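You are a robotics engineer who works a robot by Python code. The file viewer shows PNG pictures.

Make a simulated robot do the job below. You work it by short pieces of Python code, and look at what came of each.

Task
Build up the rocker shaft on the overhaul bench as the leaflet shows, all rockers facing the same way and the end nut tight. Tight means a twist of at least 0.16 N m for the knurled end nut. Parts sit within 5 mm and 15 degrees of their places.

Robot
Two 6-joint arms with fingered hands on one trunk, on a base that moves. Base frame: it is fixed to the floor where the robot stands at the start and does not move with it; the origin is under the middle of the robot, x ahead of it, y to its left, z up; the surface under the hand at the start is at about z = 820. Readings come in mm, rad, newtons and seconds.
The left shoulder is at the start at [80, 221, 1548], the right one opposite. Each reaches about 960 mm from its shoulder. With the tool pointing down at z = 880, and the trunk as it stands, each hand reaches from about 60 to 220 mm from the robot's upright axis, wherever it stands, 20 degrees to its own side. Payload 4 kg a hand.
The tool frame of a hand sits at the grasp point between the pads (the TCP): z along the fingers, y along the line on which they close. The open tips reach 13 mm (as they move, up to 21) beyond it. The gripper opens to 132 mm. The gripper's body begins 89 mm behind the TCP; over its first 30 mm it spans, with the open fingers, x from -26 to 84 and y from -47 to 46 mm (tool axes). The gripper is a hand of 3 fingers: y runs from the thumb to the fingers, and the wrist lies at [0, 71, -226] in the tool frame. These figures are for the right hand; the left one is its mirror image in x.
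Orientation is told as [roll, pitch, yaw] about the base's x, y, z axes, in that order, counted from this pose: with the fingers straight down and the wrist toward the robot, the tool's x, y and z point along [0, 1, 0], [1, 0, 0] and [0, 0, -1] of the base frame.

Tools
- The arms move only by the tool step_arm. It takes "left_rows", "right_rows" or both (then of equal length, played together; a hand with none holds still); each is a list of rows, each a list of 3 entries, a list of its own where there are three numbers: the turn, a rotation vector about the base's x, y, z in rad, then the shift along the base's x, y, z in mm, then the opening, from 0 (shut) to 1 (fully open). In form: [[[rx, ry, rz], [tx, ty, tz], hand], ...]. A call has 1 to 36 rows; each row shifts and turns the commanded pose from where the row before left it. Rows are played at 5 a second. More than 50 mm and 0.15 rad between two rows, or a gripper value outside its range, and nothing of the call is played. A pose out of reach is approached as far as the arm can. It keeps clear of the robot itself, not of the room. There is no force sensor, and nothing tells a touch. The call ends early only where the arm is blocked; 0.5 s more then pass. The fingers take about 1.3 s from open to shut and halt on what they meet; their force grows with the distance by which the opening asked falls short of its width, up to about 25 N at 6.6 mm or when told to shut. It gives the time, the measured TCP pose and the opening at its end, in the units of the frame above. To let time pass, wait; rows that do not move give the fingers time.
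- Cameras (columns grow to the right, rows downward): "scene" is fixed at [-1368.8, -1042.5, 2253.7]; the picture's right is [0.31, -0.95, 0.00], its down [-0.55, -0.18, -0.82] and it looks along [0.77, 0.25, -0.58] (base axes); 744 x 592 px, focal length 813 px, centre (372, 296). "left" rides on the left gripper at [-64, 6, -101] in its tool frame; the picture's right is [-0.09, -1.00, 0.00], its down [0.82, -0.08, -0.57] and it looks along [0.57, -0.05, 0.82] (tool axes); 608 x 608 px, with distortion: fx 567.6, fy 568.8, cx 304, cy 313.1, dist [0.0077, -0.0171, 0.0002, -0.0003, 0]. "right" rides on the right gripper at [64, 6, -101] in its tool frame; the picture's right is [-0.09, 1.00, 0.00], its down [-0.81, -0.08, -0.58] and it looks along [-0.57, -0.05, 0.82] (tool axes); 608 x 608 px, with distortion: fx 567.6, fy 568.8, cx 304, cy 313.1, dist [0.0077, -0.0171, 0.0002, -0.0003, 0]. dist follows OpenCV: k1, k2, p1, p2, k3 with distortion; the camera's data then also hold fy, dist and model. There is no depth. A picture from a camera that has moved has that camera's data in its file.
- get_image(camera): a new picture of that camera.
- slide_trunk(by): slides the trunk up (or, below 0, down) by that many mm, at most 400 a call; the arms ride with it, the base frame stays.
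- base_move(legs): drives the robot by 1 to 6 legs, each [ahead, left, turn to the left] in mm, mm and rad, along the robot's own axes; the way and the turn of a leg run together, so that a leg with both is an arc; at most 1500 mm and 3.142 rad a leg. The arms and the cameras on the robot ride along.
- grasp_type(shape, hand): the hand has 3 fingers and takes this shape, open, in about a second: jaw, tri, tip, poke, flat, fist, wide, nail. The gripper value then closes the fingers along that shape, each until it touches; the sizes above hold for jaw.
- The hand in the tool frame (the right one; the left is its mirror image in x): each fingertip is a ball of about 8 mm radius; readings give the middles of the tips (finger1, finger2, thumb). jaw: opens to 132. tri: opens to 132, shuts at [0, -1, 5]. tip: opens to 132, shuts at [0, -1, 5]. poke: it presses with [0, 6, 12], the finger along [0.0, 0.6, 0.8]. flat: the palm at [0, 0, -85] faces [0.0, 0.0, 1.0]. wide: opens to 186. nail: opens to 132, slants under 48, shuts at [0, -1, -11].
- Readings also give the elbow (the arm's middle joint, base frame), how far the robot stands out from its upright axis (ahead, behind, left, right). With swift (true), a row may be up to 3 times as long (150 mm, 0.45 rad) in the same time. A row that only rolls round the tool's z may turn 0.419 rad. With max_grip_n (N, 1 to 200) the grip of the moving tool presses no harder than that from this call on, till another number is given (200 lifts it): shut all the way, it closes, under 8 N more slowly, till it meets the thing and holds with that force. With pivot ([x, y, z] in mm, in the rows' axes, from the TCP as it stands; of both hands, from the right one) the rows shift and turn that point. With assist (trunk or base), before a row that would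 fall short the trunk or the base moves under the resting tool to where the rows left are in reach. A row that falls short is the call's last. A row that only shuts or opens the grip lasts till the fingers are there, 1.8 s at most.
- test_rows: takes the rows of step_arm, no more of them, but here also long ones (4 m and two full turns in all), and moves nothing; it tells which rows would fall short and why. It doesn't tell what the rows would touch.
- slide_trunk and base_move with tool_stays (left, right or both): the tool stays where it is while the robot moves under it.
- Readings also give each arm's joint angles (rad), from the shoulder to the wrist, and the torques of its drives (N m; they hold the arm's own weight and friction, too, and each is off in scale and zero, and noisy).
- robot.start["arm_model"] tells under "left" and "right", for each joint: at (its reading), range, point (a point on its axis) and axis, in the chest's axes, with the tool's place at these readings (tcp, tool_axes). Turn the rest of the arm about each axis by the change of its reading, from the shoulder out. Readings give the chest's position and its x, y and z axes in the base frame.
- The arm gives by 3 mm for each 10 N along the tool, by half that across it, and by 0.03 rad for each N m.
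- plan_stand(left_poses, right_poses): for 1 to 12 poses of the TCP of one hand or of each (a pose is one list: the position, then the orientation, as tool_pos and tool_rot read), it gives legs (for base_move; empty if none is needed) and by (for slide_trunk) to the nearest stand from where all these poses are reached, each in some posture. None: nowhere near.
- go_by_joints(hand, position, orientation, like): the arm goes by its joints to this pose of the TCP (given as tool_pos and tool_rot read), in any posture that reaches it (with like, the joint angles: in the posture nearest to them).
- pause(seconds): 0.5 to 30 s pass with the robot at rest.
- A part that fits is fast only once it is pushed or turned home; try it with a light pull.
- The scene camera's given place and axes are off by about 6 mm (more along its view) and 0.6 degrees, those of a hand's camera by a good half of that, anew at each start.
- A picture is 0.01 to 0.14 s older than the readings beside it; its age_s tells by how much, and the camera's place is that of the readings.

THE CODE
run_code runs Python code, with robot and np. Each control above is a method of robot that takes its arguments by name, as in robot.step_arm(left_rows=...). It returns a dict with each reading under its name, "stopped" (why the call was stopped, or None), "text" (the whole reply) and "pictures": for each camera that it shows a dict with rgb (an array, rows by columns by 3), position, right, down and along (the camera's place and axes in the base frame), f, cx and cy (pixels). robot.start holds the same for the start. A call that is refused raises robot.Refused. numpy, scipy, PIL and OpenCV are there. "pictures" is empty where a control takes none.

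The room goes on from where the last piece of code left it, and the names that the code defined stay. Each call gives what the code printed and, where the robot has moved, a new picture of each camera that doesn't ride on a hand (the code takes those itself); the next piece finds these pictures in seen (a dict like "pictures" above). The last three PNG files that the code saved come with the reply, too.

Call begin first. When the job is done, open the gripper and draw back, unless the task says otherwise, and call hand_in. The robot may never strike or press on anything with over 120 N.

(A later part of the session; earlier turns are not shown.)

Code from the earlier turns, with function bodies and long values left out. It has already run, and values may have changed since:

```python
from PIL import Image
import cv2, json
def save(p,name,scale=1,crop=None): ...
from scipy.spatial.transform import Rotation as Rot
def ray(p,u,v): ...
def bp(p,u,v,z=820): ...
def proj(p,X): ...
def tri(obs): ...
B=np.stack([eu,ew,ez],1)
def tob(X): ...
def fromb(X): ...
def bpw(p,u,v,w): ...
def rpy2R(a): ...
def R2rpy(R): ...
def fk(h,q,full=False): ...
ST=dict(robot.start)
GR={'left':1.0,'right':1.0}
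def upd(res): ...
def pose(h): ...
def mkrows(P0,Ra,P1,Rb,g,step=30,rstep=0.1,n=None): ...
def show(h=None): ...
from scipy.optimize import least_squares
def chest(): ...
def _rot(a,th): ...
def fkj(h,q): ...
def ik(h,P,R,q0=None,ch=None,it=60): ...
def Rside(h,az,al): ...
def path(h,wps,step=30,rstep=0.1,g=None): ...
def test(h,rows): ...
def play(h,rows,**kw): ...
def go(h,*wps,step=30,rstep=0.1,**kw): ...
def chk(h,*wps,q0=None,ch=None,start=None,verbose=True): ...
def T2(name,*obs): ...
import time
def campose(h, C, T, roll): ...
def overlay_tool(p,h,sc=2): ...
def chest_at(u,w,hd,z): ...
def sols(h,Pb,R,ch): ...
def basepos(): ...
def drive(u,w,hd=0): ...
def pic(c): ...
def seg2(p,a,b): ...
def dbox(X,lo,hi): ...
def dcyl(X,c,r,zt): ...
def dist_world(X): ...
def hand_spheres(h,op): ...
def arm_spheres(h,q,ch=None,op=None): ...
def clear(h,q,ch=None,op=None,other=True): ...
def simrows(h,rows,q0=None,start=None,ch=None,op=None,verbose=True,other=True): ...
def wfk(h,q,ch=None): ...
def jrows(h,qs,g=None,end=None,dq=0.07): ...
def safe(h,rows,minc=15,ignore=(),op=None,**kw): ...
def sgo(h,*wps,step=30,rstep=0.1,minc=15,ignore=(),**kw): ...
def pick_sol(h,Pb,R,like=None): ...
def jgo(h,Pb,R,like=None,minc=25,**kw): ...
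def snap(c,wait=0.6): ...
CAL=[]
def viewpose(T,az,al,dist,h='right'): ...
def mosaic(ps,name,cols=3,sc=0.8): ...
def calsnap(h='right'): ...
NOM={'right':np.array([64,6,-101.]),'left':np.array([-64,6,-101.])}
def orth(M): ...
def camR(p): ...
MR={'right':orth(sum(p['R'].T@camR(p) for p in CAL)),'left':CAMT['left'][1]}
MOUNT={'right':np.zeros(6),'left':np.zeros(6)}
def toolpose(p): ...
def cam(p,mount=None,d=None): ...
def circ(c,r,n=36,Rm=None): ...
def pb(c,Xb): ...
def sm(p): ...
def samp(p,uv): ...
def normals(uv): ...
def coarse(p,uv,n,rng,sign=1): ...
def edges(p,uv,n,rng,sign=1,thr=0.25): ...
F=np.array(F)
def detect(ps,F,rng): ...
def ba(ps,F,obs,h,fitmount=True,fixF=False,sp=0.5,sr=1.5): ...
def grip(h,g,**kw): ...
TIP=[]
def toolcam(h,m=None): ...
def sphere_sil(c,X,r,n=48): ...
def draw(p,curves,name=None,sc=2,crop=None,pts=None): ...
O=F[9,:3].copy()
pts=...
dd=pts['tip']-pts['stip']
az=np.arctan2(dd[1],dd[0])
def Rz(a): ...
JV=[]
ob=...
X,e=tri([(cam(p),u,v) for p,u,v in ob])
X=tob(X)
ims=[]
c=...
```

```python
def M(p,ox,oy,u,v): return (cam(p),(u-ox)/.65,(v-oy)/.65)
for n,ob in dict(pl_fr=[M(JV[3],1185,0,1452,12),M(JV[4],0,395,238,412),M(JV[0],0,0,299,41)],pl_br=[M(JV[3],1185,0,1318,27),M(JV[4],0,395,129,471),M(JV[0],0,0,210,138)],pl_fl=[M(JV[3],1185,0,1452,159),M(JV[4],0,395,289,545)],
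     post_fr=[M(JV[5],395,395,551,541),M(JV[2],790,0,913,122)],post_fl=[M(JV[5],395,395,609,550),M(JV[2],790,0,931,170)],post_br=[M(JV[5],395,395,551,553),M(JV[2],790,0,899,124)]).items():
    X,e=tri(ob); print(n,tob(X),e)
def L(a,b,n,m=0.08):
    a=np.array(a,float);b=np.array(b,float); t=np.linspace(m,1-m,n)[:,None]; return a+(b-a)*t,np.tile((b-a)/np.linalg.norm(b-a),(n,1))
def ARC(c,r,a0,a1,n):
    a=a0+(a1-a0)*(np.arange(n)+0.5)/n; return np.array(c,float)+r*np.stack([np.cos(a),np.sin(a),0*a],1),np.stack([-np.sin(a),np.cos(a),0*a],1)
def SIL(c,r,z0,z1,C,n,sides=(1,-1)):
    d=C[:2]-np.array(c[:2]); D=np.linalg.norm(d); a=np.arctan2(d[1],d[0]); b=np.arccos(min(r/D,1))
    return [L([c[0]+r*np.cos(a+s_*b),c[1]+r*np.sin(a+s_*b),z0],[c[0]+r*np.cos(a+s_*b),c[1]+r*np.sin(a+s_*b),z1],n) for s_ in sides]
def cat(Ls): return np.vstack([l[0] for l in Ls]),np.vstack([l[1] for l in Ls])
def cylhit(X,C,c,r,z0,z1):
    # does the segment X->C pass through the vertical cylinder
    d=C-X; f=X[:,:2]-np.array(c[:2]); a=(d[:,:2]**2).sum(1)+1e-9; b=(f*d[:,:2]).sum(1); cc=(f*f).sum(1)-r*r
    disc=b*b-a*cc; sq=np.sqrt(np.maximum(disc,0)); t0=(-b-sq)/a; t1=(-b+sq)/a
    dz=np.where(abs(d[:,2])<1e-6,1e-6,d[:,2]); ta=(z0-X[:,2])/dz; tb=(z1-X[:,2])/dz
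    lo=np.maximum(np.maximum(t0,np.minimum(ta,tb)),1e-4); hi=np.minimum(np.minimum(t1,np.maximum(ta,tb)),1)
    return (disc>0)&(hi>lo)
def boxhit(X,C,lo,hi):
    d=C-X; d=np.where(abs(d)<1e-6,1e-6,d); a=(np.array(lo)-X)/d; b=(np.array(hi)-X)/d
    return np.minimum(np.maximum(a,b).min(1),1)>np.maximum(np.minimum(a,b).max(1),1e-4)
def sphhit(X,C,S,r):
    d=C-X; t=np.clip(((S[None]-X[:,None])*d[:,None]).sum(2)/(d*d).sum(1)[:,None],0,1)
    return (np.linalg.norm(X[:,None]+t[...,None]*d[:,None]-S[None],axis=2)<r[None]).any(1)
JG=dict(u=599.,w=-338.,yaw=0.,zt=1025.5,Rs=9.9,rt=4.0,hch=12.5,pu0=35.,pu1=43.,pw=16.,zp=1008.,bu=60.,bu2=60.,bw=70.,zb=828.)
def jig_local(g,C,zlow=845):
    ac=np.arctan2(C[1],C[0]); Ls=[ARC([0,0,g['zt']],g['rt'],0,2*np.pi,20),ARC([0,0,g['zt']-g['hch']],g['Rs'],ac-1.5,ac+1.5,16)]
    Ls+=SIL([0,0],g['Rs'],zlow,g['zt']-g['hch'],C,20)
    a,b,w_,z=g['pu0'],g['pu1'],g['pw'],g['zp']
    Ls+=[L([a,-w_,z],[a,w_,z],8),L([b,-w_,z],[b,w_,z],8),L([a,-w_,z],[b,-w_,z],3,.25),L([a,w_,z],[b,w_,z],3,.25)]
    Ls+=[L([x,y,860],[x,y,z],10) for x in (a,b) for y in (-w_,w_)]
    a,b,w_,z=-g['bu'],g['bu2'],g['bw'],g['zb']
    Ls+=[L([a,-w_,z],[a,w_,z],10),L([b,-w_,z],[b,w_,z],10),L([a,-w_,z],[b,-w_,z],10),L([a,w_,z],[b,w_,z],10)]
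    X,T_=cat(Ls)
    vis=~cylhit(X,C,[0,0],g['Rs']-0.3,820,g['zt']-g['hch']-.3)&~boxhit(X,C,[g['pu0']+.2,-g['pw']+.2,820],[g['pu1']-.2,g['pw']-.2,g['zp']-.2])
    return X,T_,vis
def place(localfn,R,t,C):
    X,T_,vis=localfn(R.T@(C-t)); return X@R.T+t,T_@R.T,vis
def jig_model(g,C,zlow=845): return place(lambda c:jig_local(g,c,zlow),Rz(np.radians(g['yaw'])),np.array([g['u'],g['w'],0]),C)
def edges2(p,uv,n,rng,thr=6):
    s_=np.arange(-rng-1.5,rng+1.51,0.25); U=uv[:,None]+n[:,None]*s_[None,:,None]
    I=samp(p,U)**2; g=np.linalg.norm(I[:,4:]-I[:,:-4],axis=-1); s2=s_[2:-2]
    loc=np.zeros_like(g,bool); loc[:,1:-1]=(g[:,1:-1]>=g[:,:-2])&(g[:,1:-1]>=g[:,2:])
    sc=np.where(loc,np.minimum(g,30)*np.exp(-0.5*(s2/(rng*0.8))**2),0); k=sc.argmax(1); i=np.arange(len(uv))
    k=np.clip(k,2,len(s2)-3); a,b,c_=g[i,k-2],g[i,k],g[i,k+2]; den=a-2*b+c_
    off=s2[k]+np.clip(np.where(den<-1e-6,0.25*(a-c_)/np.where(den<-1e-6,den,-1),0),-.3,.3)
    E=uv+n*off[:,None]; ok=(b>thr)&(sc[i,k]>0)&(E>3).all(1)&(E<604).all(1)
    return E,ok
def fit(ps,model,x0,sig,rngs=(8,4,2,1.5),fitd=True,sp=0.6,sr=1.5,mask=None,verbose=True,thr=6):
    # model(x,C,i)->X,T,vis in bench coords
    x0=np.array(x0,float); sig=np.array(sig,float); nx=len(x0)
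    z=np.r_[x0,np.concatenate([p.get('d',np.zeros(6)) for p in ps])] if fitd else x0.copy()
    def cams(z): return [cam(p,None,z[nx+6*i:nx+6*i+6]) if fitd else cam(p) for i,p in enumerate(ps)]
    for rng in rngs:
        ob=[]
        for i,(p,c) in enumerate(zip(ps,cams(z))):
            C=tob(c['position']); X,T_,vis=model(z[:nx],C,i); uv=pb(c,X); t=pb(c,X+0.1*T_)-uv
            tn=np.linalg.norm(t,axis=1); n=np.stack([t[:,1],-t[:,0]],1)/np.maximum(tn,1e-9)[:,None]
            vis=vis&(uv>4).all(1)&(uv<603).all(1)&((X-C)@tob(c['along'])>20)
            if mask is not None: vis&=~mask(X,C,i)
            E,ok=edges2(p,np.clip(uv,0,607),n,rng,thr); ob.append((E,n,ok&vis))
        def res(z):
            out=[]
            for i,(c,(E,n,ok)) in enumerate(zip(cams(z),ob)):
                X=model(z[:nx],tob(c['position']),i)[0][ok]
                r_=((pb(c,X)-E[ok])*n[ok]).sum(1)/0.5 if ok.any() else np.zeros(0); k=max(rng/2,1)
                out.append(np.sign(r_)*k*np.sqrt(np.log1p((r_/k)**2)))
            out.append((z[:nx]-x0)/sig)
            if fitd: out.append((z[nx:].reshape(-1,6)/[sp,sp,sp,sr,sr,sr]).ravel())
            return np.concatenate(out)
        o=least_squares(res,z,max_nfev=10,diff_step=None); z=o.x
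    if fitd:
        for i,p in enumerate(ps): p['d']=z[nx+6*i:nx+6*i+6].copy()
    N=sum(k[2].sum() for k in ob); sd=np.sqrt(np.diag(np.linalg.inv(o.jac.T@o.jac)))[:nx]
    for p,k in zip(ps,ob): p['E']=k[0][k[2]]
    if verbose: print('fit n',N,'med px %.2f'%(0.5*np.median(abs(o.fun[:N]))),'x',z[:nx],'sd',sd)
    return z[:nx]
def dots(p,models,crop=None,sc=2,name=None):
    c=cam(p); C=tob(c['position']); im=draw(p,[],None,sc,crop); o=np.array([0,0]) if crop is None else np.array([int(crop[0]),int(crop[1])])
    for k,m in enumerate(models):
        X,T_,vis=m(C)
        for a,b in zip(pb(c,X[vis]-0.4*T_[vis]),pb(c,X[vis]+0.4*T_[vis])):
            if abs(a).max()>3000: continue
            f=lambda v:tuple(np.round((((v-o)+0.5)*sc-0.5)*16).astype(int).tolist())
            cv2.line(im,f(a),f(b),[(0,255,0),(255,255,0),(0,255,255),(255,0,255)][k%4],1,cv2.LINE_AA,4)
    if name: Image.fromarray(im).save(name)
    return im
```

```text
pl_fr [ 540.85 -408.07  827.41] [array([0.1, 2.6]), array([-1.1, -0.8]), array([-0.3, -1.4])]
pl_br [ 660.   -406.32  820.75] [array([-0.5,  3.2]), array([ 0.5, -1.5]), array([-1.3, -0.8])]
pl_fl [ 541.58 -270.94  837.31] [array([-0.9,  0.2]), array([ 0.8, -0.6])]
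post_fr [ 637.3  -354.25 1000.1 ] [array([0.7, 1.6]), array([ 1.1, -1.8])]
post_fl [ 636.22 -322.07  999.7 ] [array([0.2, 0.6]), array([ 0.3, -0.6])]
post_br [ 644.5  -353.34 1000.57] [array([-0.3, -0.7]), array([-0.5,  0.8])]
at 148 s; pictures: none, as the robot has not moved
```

```python
JG.update(yaw=1.0,pu0=37.5,pu1=45.5,zp=1000.,bu=59.,bu2=59.,bw=69.,zb=827.5)
keys=list(JG); 
def gm(x): return dict(zip(keys,x))
def handmask(p):
    P,R=p['tp'] if 'tp' in p else toolpose(p); S=hand_spheres(p['cam'],p.get('op',132))[:15]
    return tob(S[:,:3]@R.T+P),S[:,3]+3
t0=time.time()
x=fit(JV,lambda x,C,i:jig_model(gm(x),C),[JG[k] for k in keys],[3,3,3,3,1,1,2,3,3,2,3,3,3,3,3],rngs=(7,4,2,1.5))
JG=gm(x); print({k:round(v,2) for k,v in JG.items()},time.time()-t0); print(np.array([p['d'] for p in JV]))
mosaic([dots(p,[lambda C:jig_model(JG,C)],sc=1) for p in JV[1:]],'a.png',3,1)
```

```text
fit n 831 med px 0.14 x [ 599.17 -338.12    0.69 1026.39   10.01    3.95   12.54   37.75   46.16   16.06 1000.01   58.6    58.83   70.51  828.76] sd [0.26 0.32 0.05 0.41 0.03 0.02 0.06 0.11 0.13 0.05 0.48 0.18 0.2  0.2  0.94]
{'u': np.float64(599.17), 'w': np.float64(-338.12), 'yaw': np.float64(0.69), 'zt': np.float64(1026.39), 'Rs': np.float64(10.01), 'rt': np.float64(3.95), 'hch': np.float64(12.54), 'pu0': np.float64(37.75), 'pu1': np.float64(46.16), 'pw': np.float64(16.06), 'zp': np.float64(1000.01), 'bu': np.float64(58.6), 'bu2': np.float64(58.83), 'bw': np.float64(70.51), 'zb': np.float64(828.76)} 16.318482398986816
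[[-0.4  -0.67 -0.03  0.01  1.81  0.28]
 [ 0.26  0.29  0.31  0.53 -0.28 -0.11]
 [ 0.41 -0.25  0.05  0.   -0.08  0.25]
 [-0.13  0.6  -0.49  2.59 -2.1  -0.32]
 [-0.69  0.01  0.23 -0.01  0.67 -0.05]
 [ 0.34  0.13 -0.02  0.17  0.19 -0.17]
 [ 0.21 -0.11 -0.14  0.08  0.13  0.2 ]]
at 148 s; pictures: a.png
```

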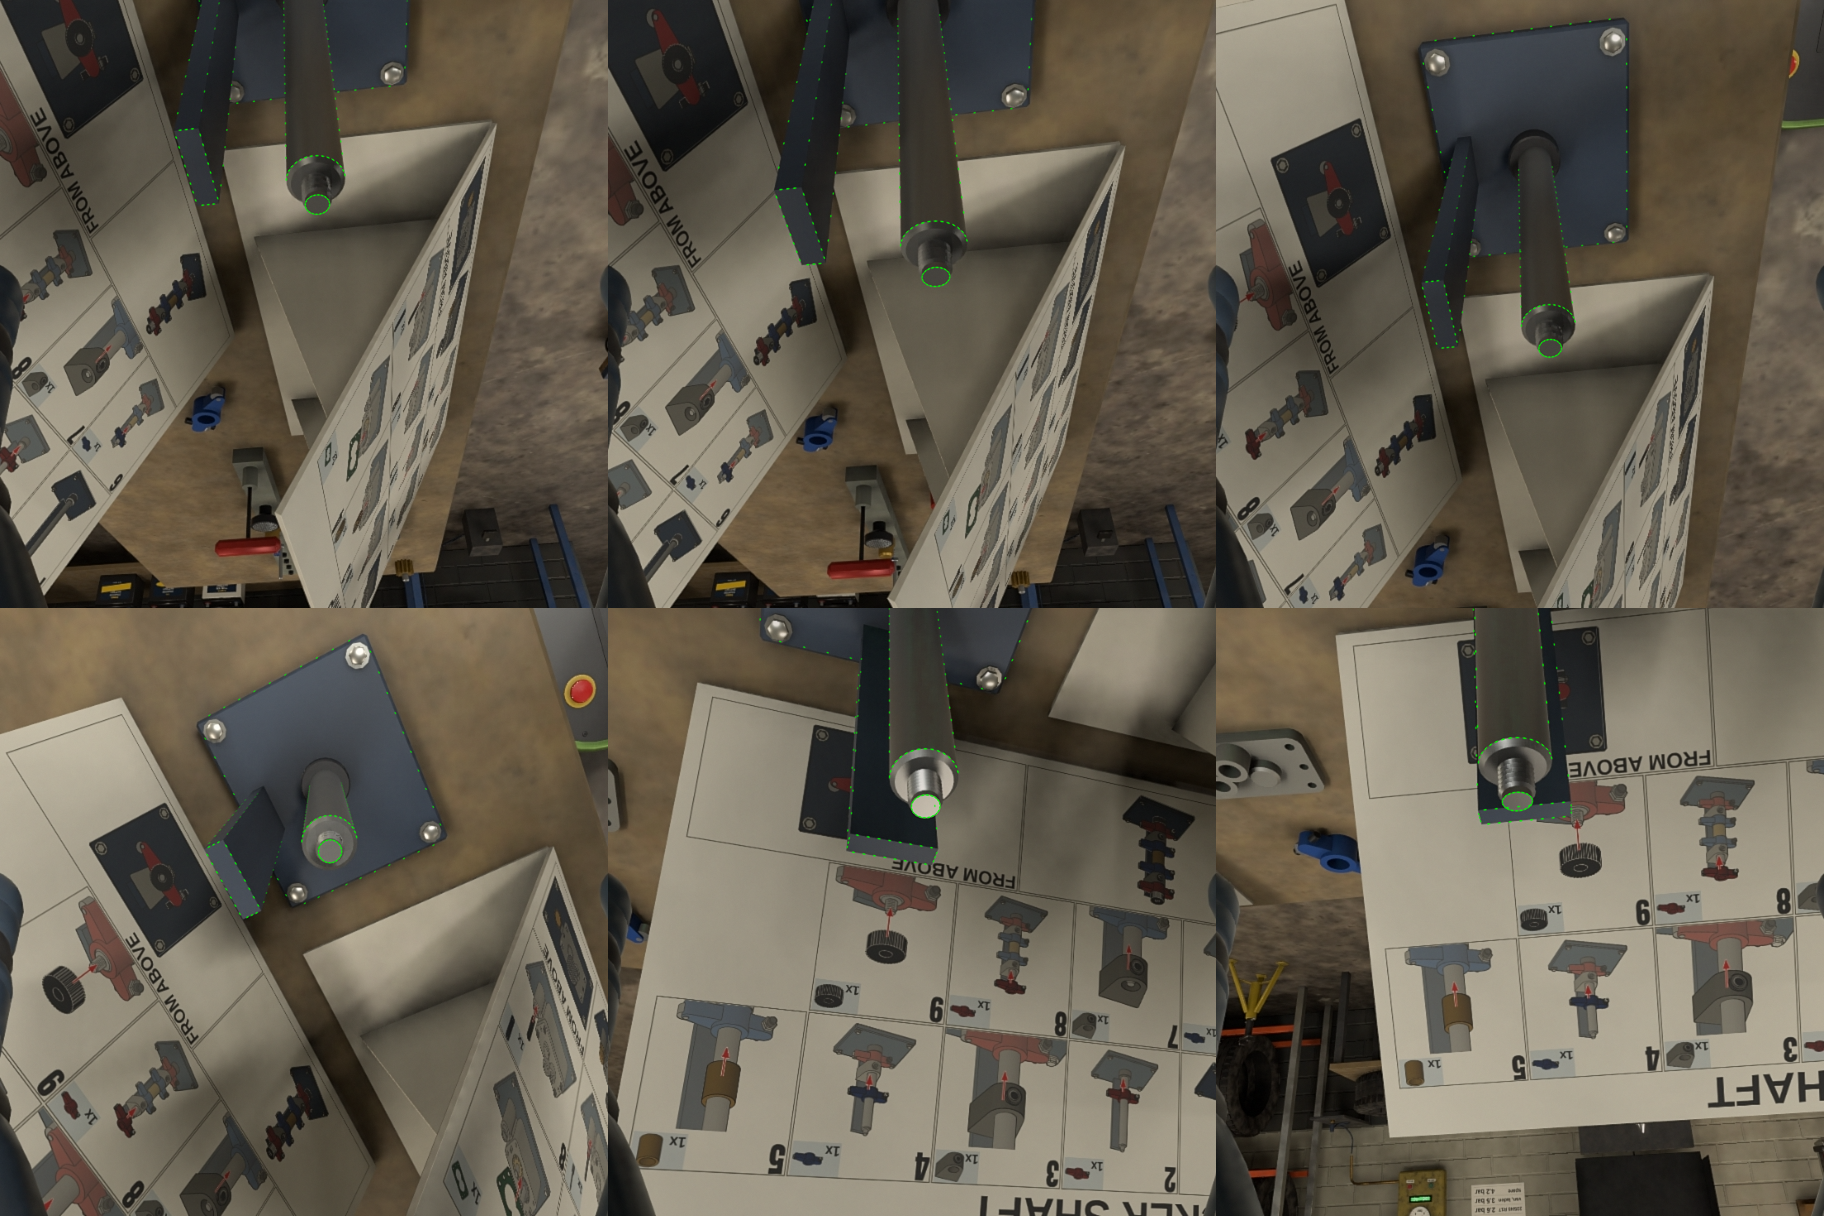

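```python
SH=np.array([JG['u'],JG['w']])
_dw=dist_world
def dist_world(X):
    out=_dw(X); out['shaft']=np.minimum(dcyl(X,SH,10,1015.5),dcyl(X,SH,5,1026.5)); out['post']=dbox(X,[SH[0]+37.7,SH[1]-16,820],[SH[0]+46.2,SH[1]+16.6,1000]); return out
RK=dict(Rb=16.,rb=10.1,H=22.,da=4.,xt=39.5,rt=5.2,xs=-30.4,rs=7.7,yo=-1.0,wl1=9.4,wl2=-10.2,ws1=10.3,ws2=-9.5,px=40.5,py=0.6,pr=2.45)
def rocker_local(C,g=None):
    g=g or RK; H=g['H']; za=H-g['da']; ac=np.arctan2(C[1],C[0])
    Ls=[ARC([0,0,H],g['rb'],0,2*np.pi,32),ARC([0,0,H],g['Rb'],0,2*np.pi,40),ARC([g['px'],g['py'],za+.3],g['pr'],0,2*np.pi,12)]
    Ls+=[L([14.5,g['wl1'],za],[g['xt']+.8,g['yo']+g['rt']*.985,za],10,.12),L([14.5,g['wl2'],za],[g['xt']+.8,g['yo']-g['rt']*.985,za],10,.12),ARC([g['xt'],g['yo'],za],g['rt'],-1.4,.9,6)]
    Ls+=[L([-13.5,g['ws1'],za],[g['xs']-.8,g['yo']+g['rs']*.99,za],6,.15),L([-13.5,g['ws2'],za],[g['xs']-.8,g['yo']-g['rs']*.99,za],6,.15),ARC([g['xs'],g['yo'],za],g['rs'],np.pi-1.3,np.pi+1.3,8)]
    Ls+=SIL([0,0],g['Rb'],0,H,C,6)
    Ls+=[ARC([0,0,0],g['Rb'],ac-1.45,ac+1.45,16)]
    X,T_=cat(Ls)
    vis=~cylhit(X,C,[0,0],g['Rb']-.3,0.2,H-.2)
    for xx,rr in [(-30,7),(-24,7.8),(-18,8.6),(17,8.8),(22,7.8),(27,7),(32,6),(36,5.3),(39.5,4.8)]: vis&=~cylhit(X,C,[xx,-0.8],rr-.3,g['da'],za-.2)
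    vis&=~cylhit(X,C,[40.5,3],7,6,16)|(X[:,2]>za-1)
    return X,T_,vis
rk=list(RK)
def m_(x,C,i): return place(lambda c:rocker_local(c,dict(zip(rk,x[4:]))),Rz(np.radians(x[3])),x[:3],C)
x=fit(CAL,m_,[671,-577.5,819.5,-167.9]+[RK[k] for k in rk],[2,2,2,2]+[1]*len(rk),rngs=(3,1.5,1.5),fitd=False)
RK=dict(zip(rk,x[4:])); print({k:round(float(v),2) for k,v in RK.items()}); RED1=x[:4]
def rockm(x): return lambda C:place(rocker_local,Rz(np.radians(x[3])),np.array(x[:3]),C)
ims=[]
for i in (1,3,5,10):
    uv=pb(cam(CAL[i]),RED1[:3]+[0,0,15])[0]; ims.append(dots(CAL[i],[rockm(RED1)],crop=(uv[0]-130,uv[1]-150,uv[0]+130,uv[1]+130),sc=3))
mosaic(ims,'a.png',2,1)
```

```text
fit n 1570 med px 0.11 x [ 671.02 -577.46  819.41 -168.17   16.03   10.12   22.09    4.01   38.99    5.56  -30.07    7.99   -1.09    9.58  -10.34   10.57   -9.65   40.17    0.82
    2.41] sd [0.01 0.01 0.12 0.04 0.01 0.01 0.12 0.05 0.07 0.04 0.07 0.05 0.02 0.05 0.05 0.07 0.06 0.03 0.04 0.02]
{'Rb': 16.03, 'rb': 10.12, 'H': 22.09, 'da': 4.01, 'xt': 38.99, 'rt': 5.56, 'xs': -30.07, 'rs': 7.99, 'yo': -1.09, 'wl1': 9.58, 'wl2': -10.34, 'ws1': 10.57, 'ws2': -9.65, 'px': 40.17, 'py': 0.82, 'pr': 2.41}
at 148 s; pictures: a.png
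```

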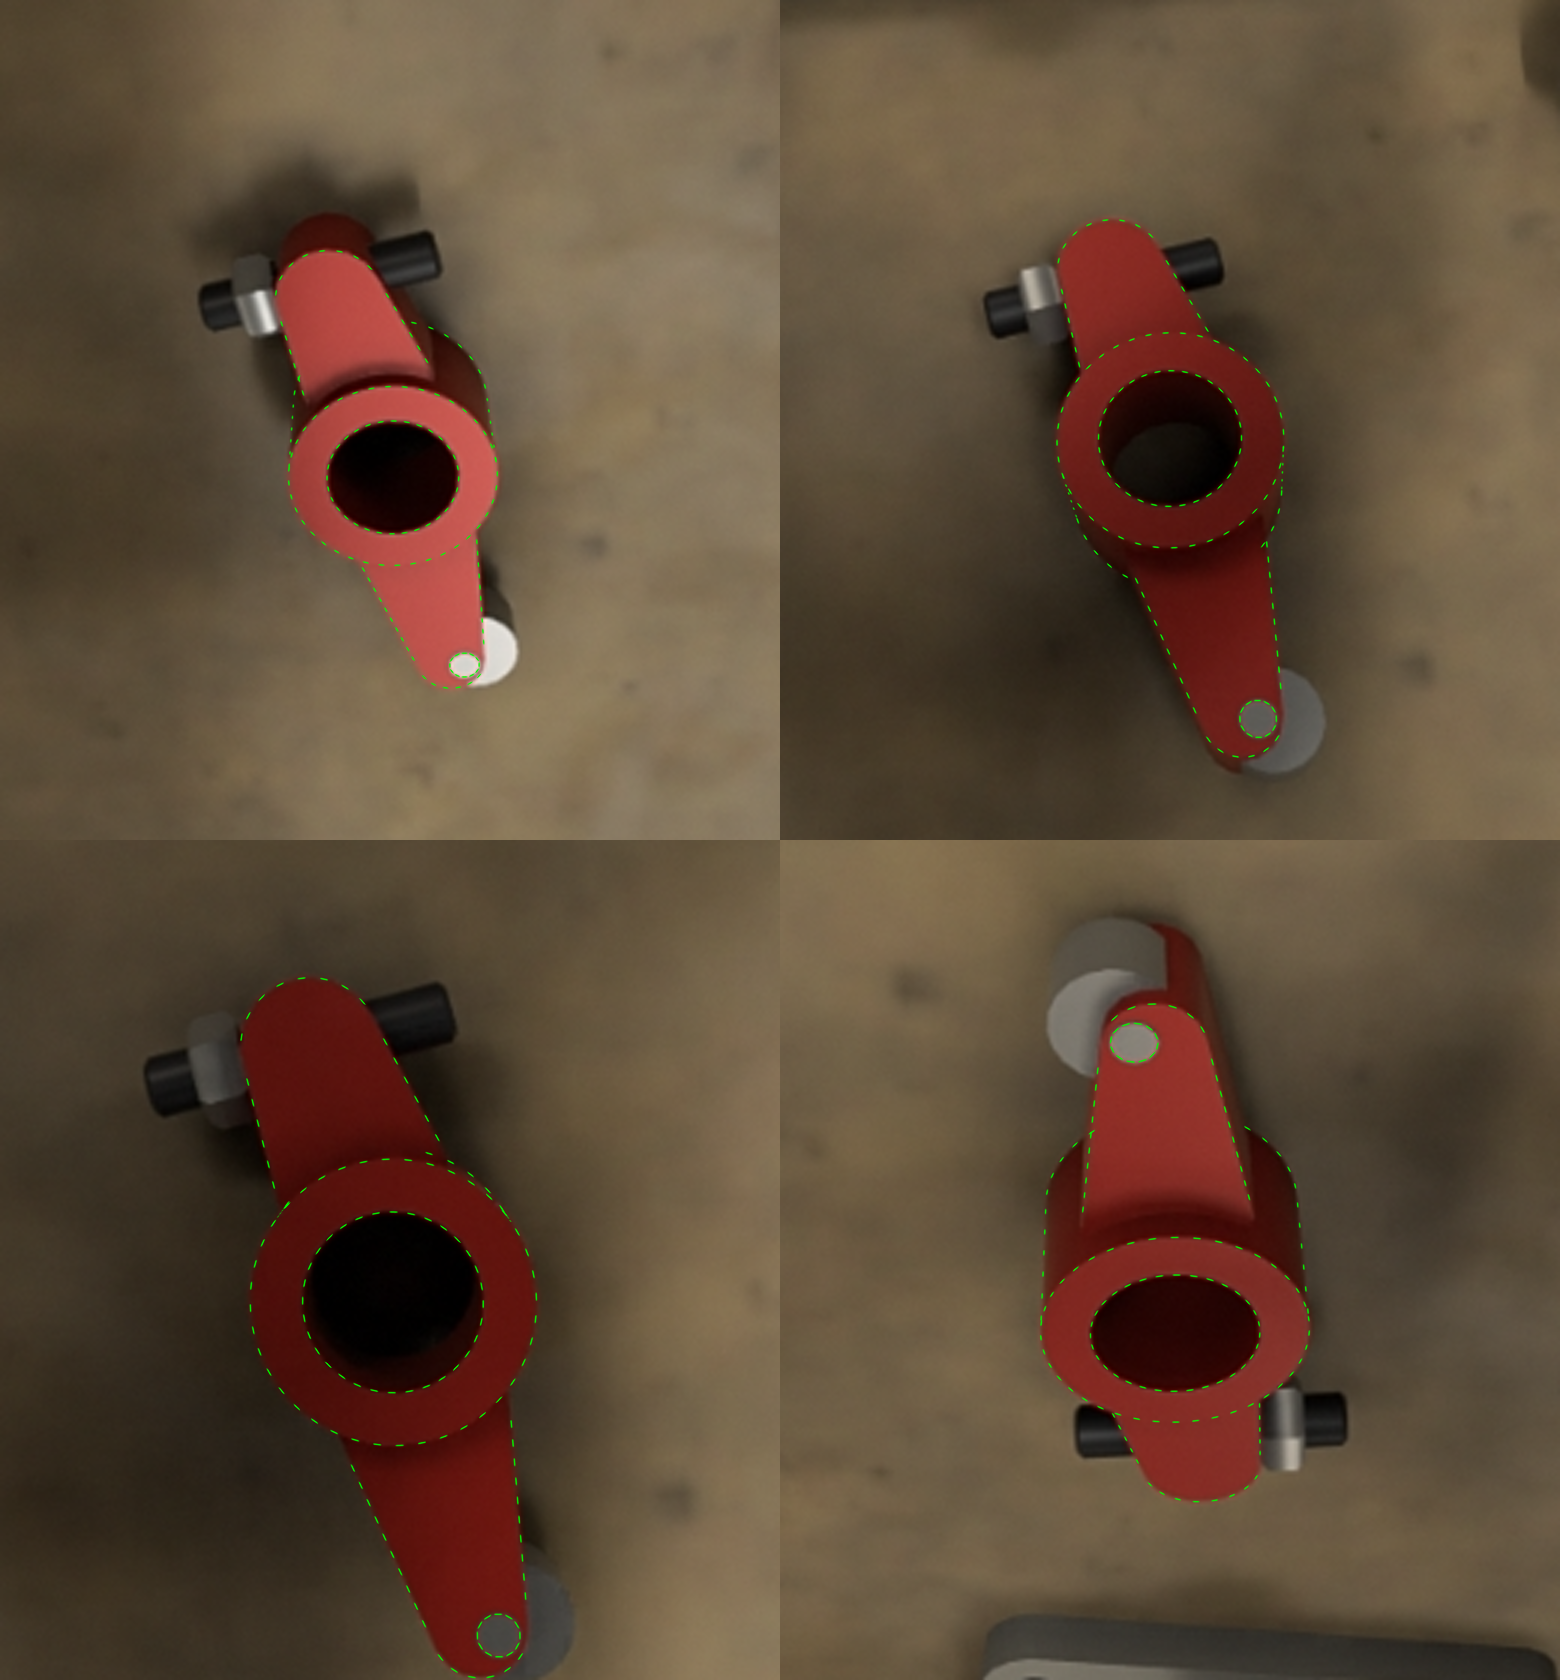

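```python
BZ=819.4
def rock_grasp(x,daz=2,al=15,zc=13.0,gx=28.5):
    R=Rside('right',x[3]+daz,-al); mid=np.array(x[:3])+Rz(np.radians(x[3]))@[gx,-0.4,zc]
    return mid-tob(R@[0,0,4.5]),R
def truepose(p):
    P,R=p['tp']; d=p.get('d',np.zeros(6)); return tob(P+d[:3]),Rot.from_rotvec(d[3:]/1000).as_matrix()@R
def fsnap(h='right',wait=0.6):
    p=snap(h,wait); p['op']=ST[h+'_opening']; p['tips']=np.array(ST[h+'_fingertips']); p['q']=np.array(ST[h+'_joint angles']); p['tq']=np.array(ST[h+'_joint torques']); cam(p); return p
def fmask(ps):
    def f(X,C,i):
        S,r=handmask(ps[i]); return sphhit(X,C,S,r-1)
    return f
def delta(h,p,Pb,R,step=10,rstep=0.05,n=None):
    Pt,Rt=truepose(p); return mkrows(fromb(Pt),Rt,fromb(Pb),R,GR[h],step,rstep,n)
def err(p,Pb,R):
    Pt,Rt=truepose(p); return np.array(Pb)-Pt, np.degrees(tob(Rot.from_matrix(R@Rt.T).as_rotvec()))
grip('right',0.32)
Pg,Rg=rock_grasp(RED1); print(Pg)
ok=jgo('right',[590,-480,1060],Rside('right',195,-15),minc=15) and sgo('right',(Pg+[0,0,120],Rg),(Pg+[0,0,25],Rg))
p=fsnap(); fit([p],lambda x,C,i:rockm(x)(C),RED1,[.01]*4,rngs=(6,3,1.5),mask=fmask([p])); print(p['d'],err(p,Pg,Rg))
dots(p,[rockm(RED1)],name='a.png')
```

```text
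[ 641.91 -583.19  836.75]
right n 11 q [-0.4   0.12  1.85 -0.74 -1.76 -1.57] err 0.0 mar 0.09 jump 0.06 {'shaft': 19, 'gp': 54, 'post': 59}
right n 10 q [-0.13  0.2   1.17 -0.74 -1.15 -1.34] err 0.0 mar 0.31 jump 0.10 {'bench': 26}
fit n 141 med px 0.12 x [ 671.02 -577.46  819.41 -168.17] sd [0.01 0.01 0.01 0.01]
[-0.21  0.7  -1.45 -0.04  0.2   0.06] (array([  2.4 ,  -0.65, -22.89]), array([ 0.06, -0.01, -0.09]))
at 156 s; pictures: scene, a.png
```

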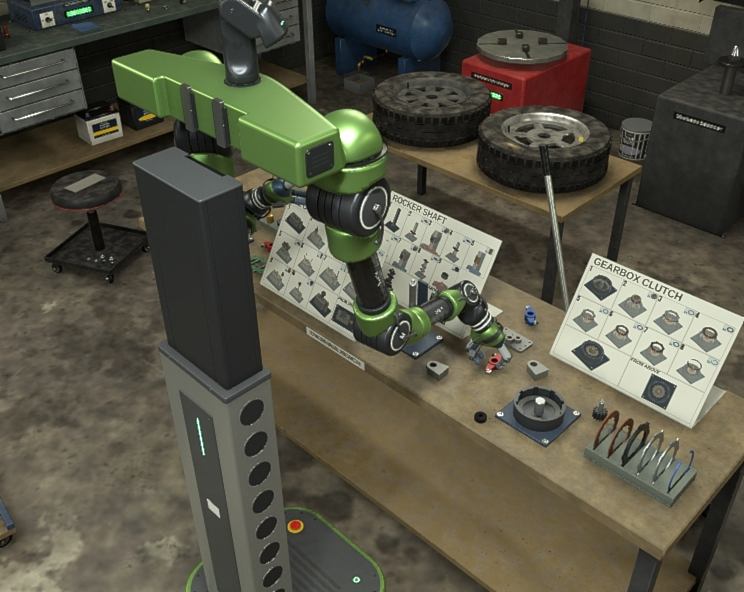

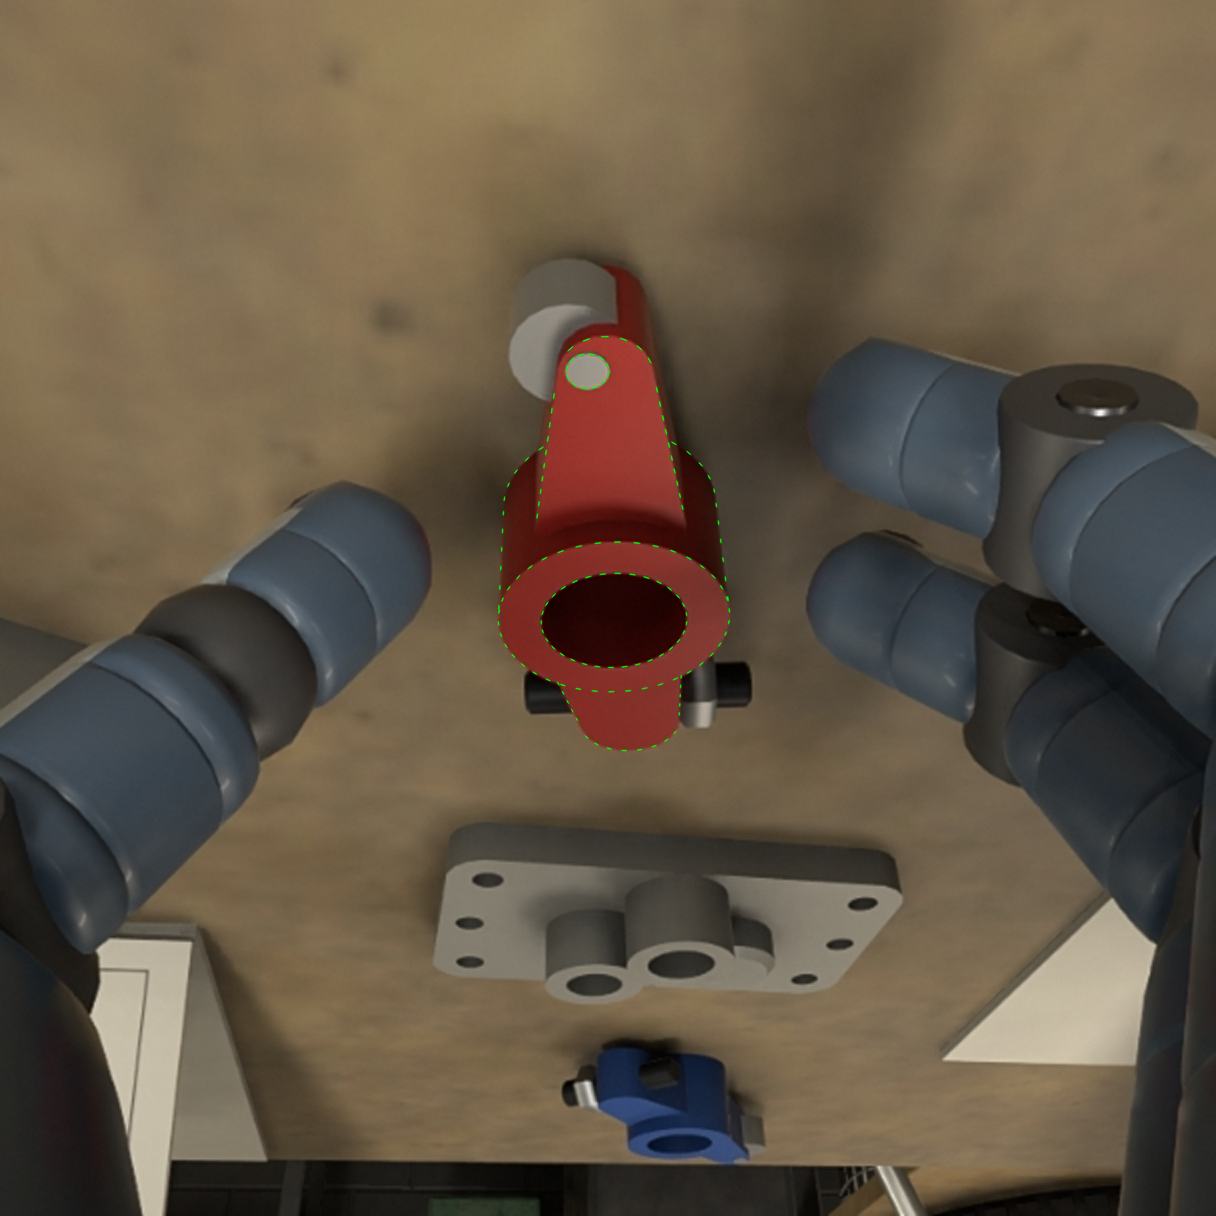

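```python
def locate(x,model=rockm,h='right',rngs=(6,3,1.5)):
    p=fsnap(h); fit([p],lambda x_,C,i:model(x_)(C),x,[.01]*len(x),rngs=rngs,mask=fmask([p]),verbose=False); return p
play('right',delta('right',p,Pg+[0,0,5],Rg,step=6))
p=locate(RED1); print(p['d'],err(p,Pg,Rg))
play('right',delta('right',p,Pg,Rg,step=3))
p=locate(RED1); print(p['d'],err(p,Pg,Rg),p['tips'])
dots(p,[rockm(RED1)],name='a.png')
```

```text
[-0.06 -0.83 -1.34 -0.02  0.21 -0.22] (array([-0.9 ,  0.78, -5.74]), array([ 0.07, -0.02, -0.09]))
[-0.25  1.01 -0.43 -0.16 -0.37 -0.27] (array([-0.12, -0.07, -0.43]), array([ 0.01, -0.1 ,  0.45])) [[ 11.1  28.7   4.8]
 [-12.3  29.3   5.3]
 [  0.1 -30.1   3.9]]
at 159 s; pictures: scene, a.png
```

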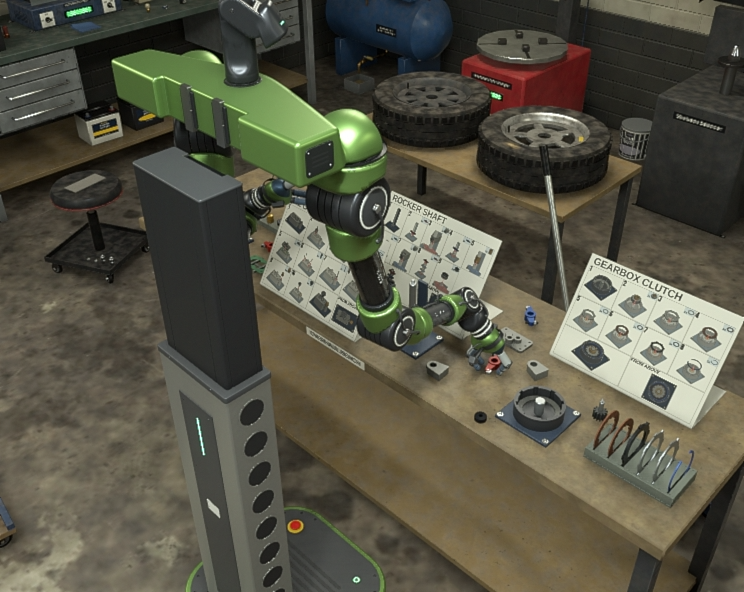

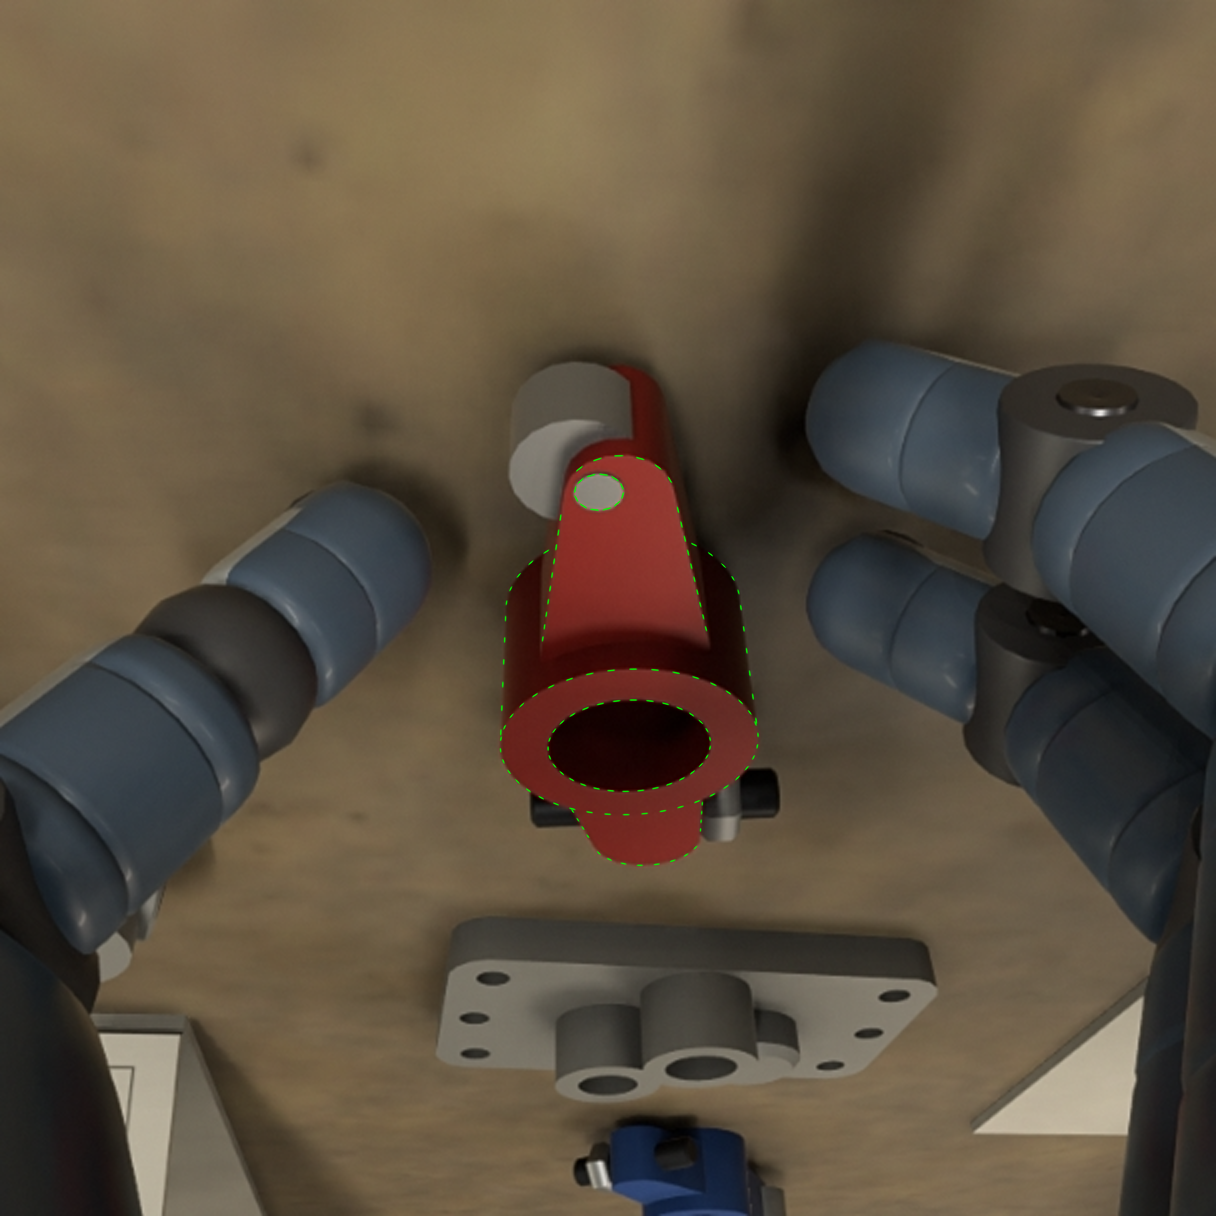

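```python
def rel(h,d,rv=(0,0,0),n=None,step=5,pivot=None,**kw):
    d=fromb(d); rv=fromb(np.radians(rv))
    if n is None: n=max(1,int(np.ceil(max(np.linalg.norm(d)/step,np.linalg.norm(rv)/0.06))))
    rows=[[list(map(float,rv/n)),list(map(float,d/n)),float(GR[h])] for _ in range(n)]
    if pivot is not None: kw['pivot']=list(map(float,fromb(pivot)))
    res=upd(robot.step_arm(**{h+'_rows':rows},**kw))
    if res['stopped']: print('STOPPED',res['stopped'])
    return res
# part pose in tool frame: (Rtp,ttp); Rp in bench axes
def part_world(p,G):
    Pt,Rt=truepose(p); Rb_=B.T@Rt; return Rb_@G[0],Pt+Rb_@G[1]
def to_tool(p,Rp,tp):
    Pt,Rt=truepose(p); Rb_=B.T@Rt; return Rb_.T@Rp,Rb_.T@(tp-Pt)
def inhand(p,G,localfn,rngs=(10,6,3,1.5,1.5),sig=(3,3,3,4,4,6),verbose=True):
    Rp,tp=part_world(p,G)
    def m(x,C,i): return place(localfn,Rot.from_rotvec(np.radians(x[3:])).as_matrix()@Rp,tp+x[:3],C)
    x=fit([p],m,np.zeros(6),sig,rngs=rngs,fitd=False,mask=fmask([p]),verbose=verbose)
    Rp=Rot.from_rotvec(np.radians(x[3:])).as_matrix()@Rp; tp=tp+x[:3]
    return to_tool(p,Rp,tp)
def pinfo(p,G):
    Rp,tp=part_world(p,G); return 'part at %s yaw %.1f tilt(u,w) %s'%(tp,np.degrees(np.arctan2(Rp[1,0],Rp[0,0])),np.degrees(Rp[:2,2]))
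def heldm(p,G,localfn):
    Rp,tp=part_world(p,G); return lambda C:place(localfn,Rp,tp,C)
G=to_tool(p,Rz(np.radians(RED1[3])),RED1[:3])
rows=[[[0,0,0],[0,0,-0.2],g] for g in (0.26,0.21,0.17)]+[[[0,0,0],[0,0,0],g] for g in (0.14,0.12,0.10,0.08)]
upd(robot.step_arm(right_rows=rows,max_grip_n=18)); grip('right',0.0)
p=fsnap(); print(ST['right_opening'],p['tips'])
G=inhand(p,G,rocker_local); print(pinfo(p,G))
dots(p,[heldm(p,G,rocker_local)],name='a.png')
```

```text
19.0 [[ 11.7  12.9   4. ]
 [-12.7  15.2   3.6]
 [  0.2 -12.3   1.3]]
fit n 113 med px 0.14 x [ 1.64 -0.11  0.45 -0.21 -0.78 -2.37] sd [0.2  0.07 0.12 0.16 0.11 0.05]
part at [ 673.42 -578.24  820.18] yaw -170.4 tilt(u,w) [-0.85  0.3 ]
at 162 s; pictures: scene, a.png
```

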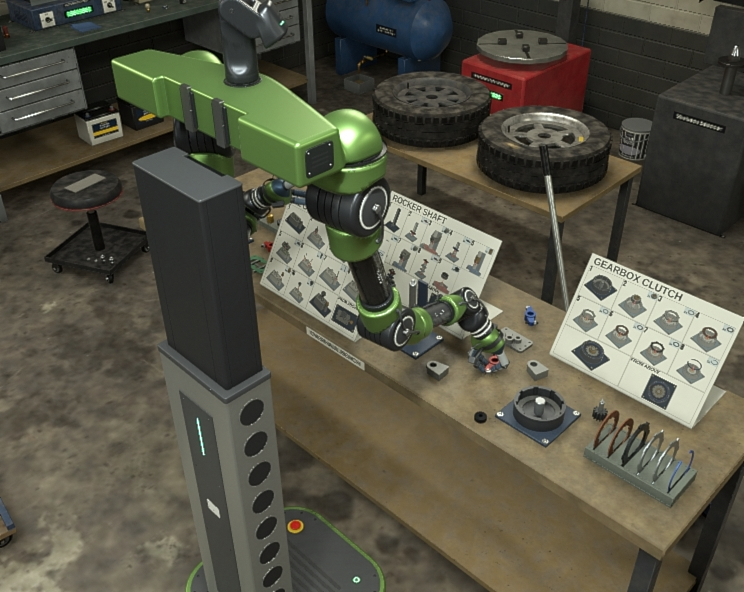

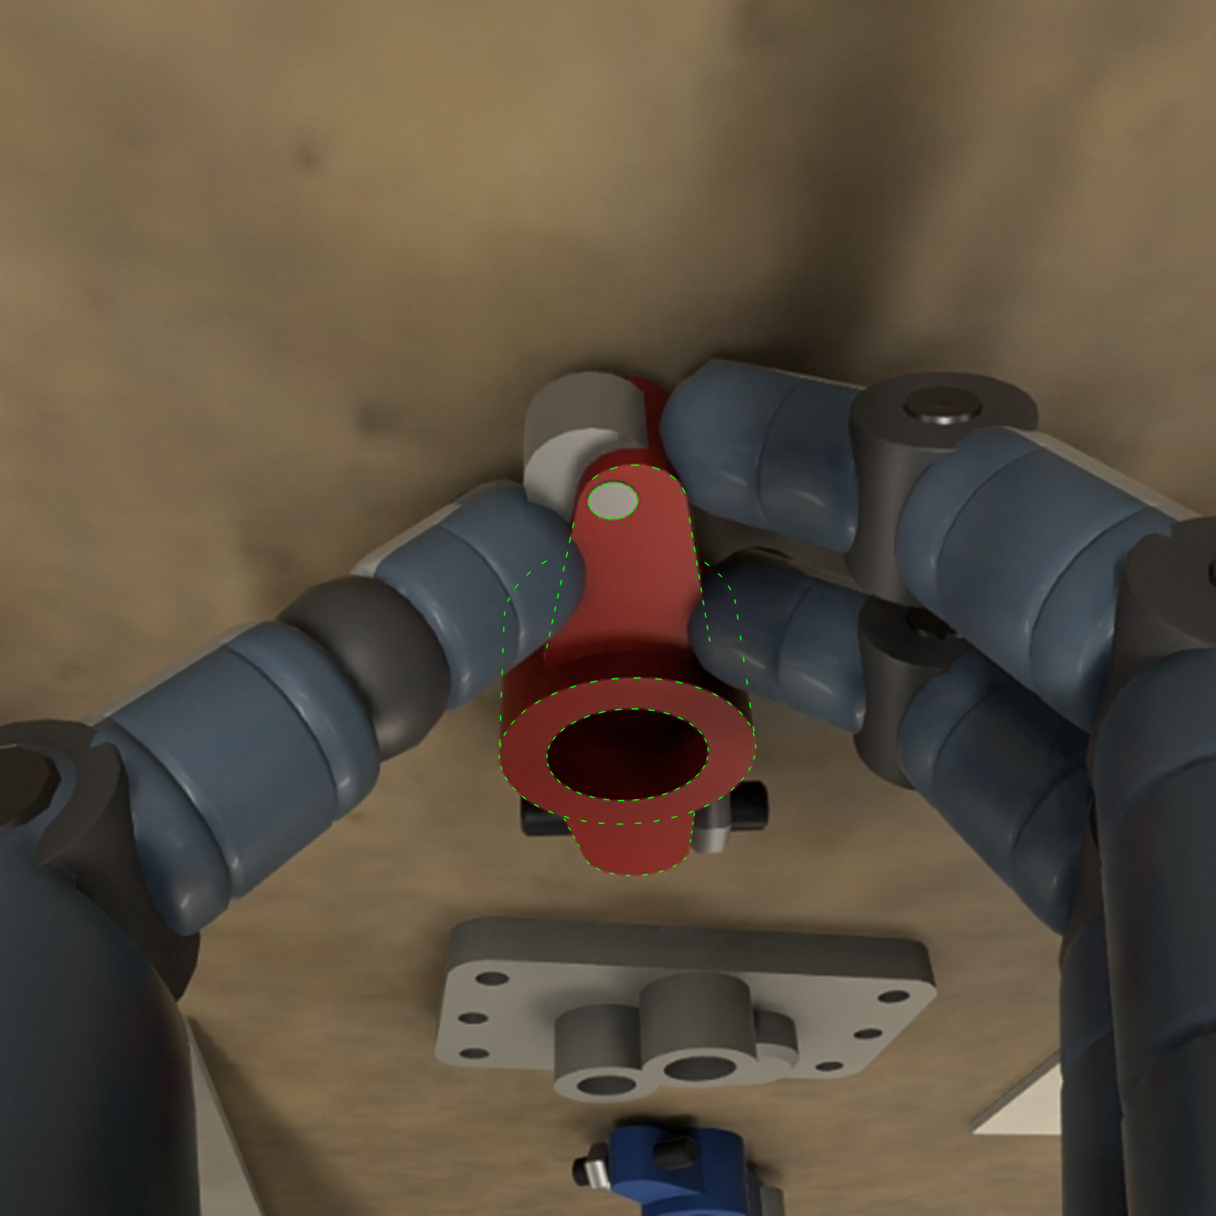

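```python
rel('right',[0,0,12],n=4)
p=fsnap(); print(ST['right_opening'],p['tips'])
G=inhand(p,G,rocker_local); print(pinfo(p,G)); Rp,tp=G; print('tips in part frame',(p['tips']-tp)@Rp)
upd(robot.pause(seconds=2))
p=fsnap(); G=inhand(p,G,rocker_local); print(pinfo(p,G)); Rp,tp=G; print('tips in part frame',(p['tips']-tp)@Rp)
dots(p,[heldm(p,G,rocker_local)],name='a.png')
```

```text
18.9 [[ 11.7  12.9   4. ]
 [-12.7  15.2   3.6]
 [  0.2 -12.3   1.3]]
fit n 115 med px 0.15 x [-0.38 -0.67 -1.07 -1.4   1.54 -0.46] sd [0.21 0.07 0.13 0.16 0.1  0.05]
part at [ 672.61 -578.8   829.91] yaw -171.0 tilt(u,w) [0.82 1.73]
tips in part frame [[ 42.07 -11.7   11.09]
 [ 18.96 -15.6   18.27]
 [ 29.86  12.77  16.23]]
fit n 115 med px 0.15 x [-0.    0.01 -0.    0.02  0.   -0.01] sd [0.21 0.07 0.13 0.16 0.1  0.05]
part at [ 672.65 -578.77  829.91] yaw -171.0 tilt(u,w) [0.81 1.71]
tips in part frame [[ 42.07 -11.69  11.09]
 [ 18.96 -15.6   18.26]
 [ 29.85  12.78  16.24]]
at 166 s; pictures: scene, a.png
```

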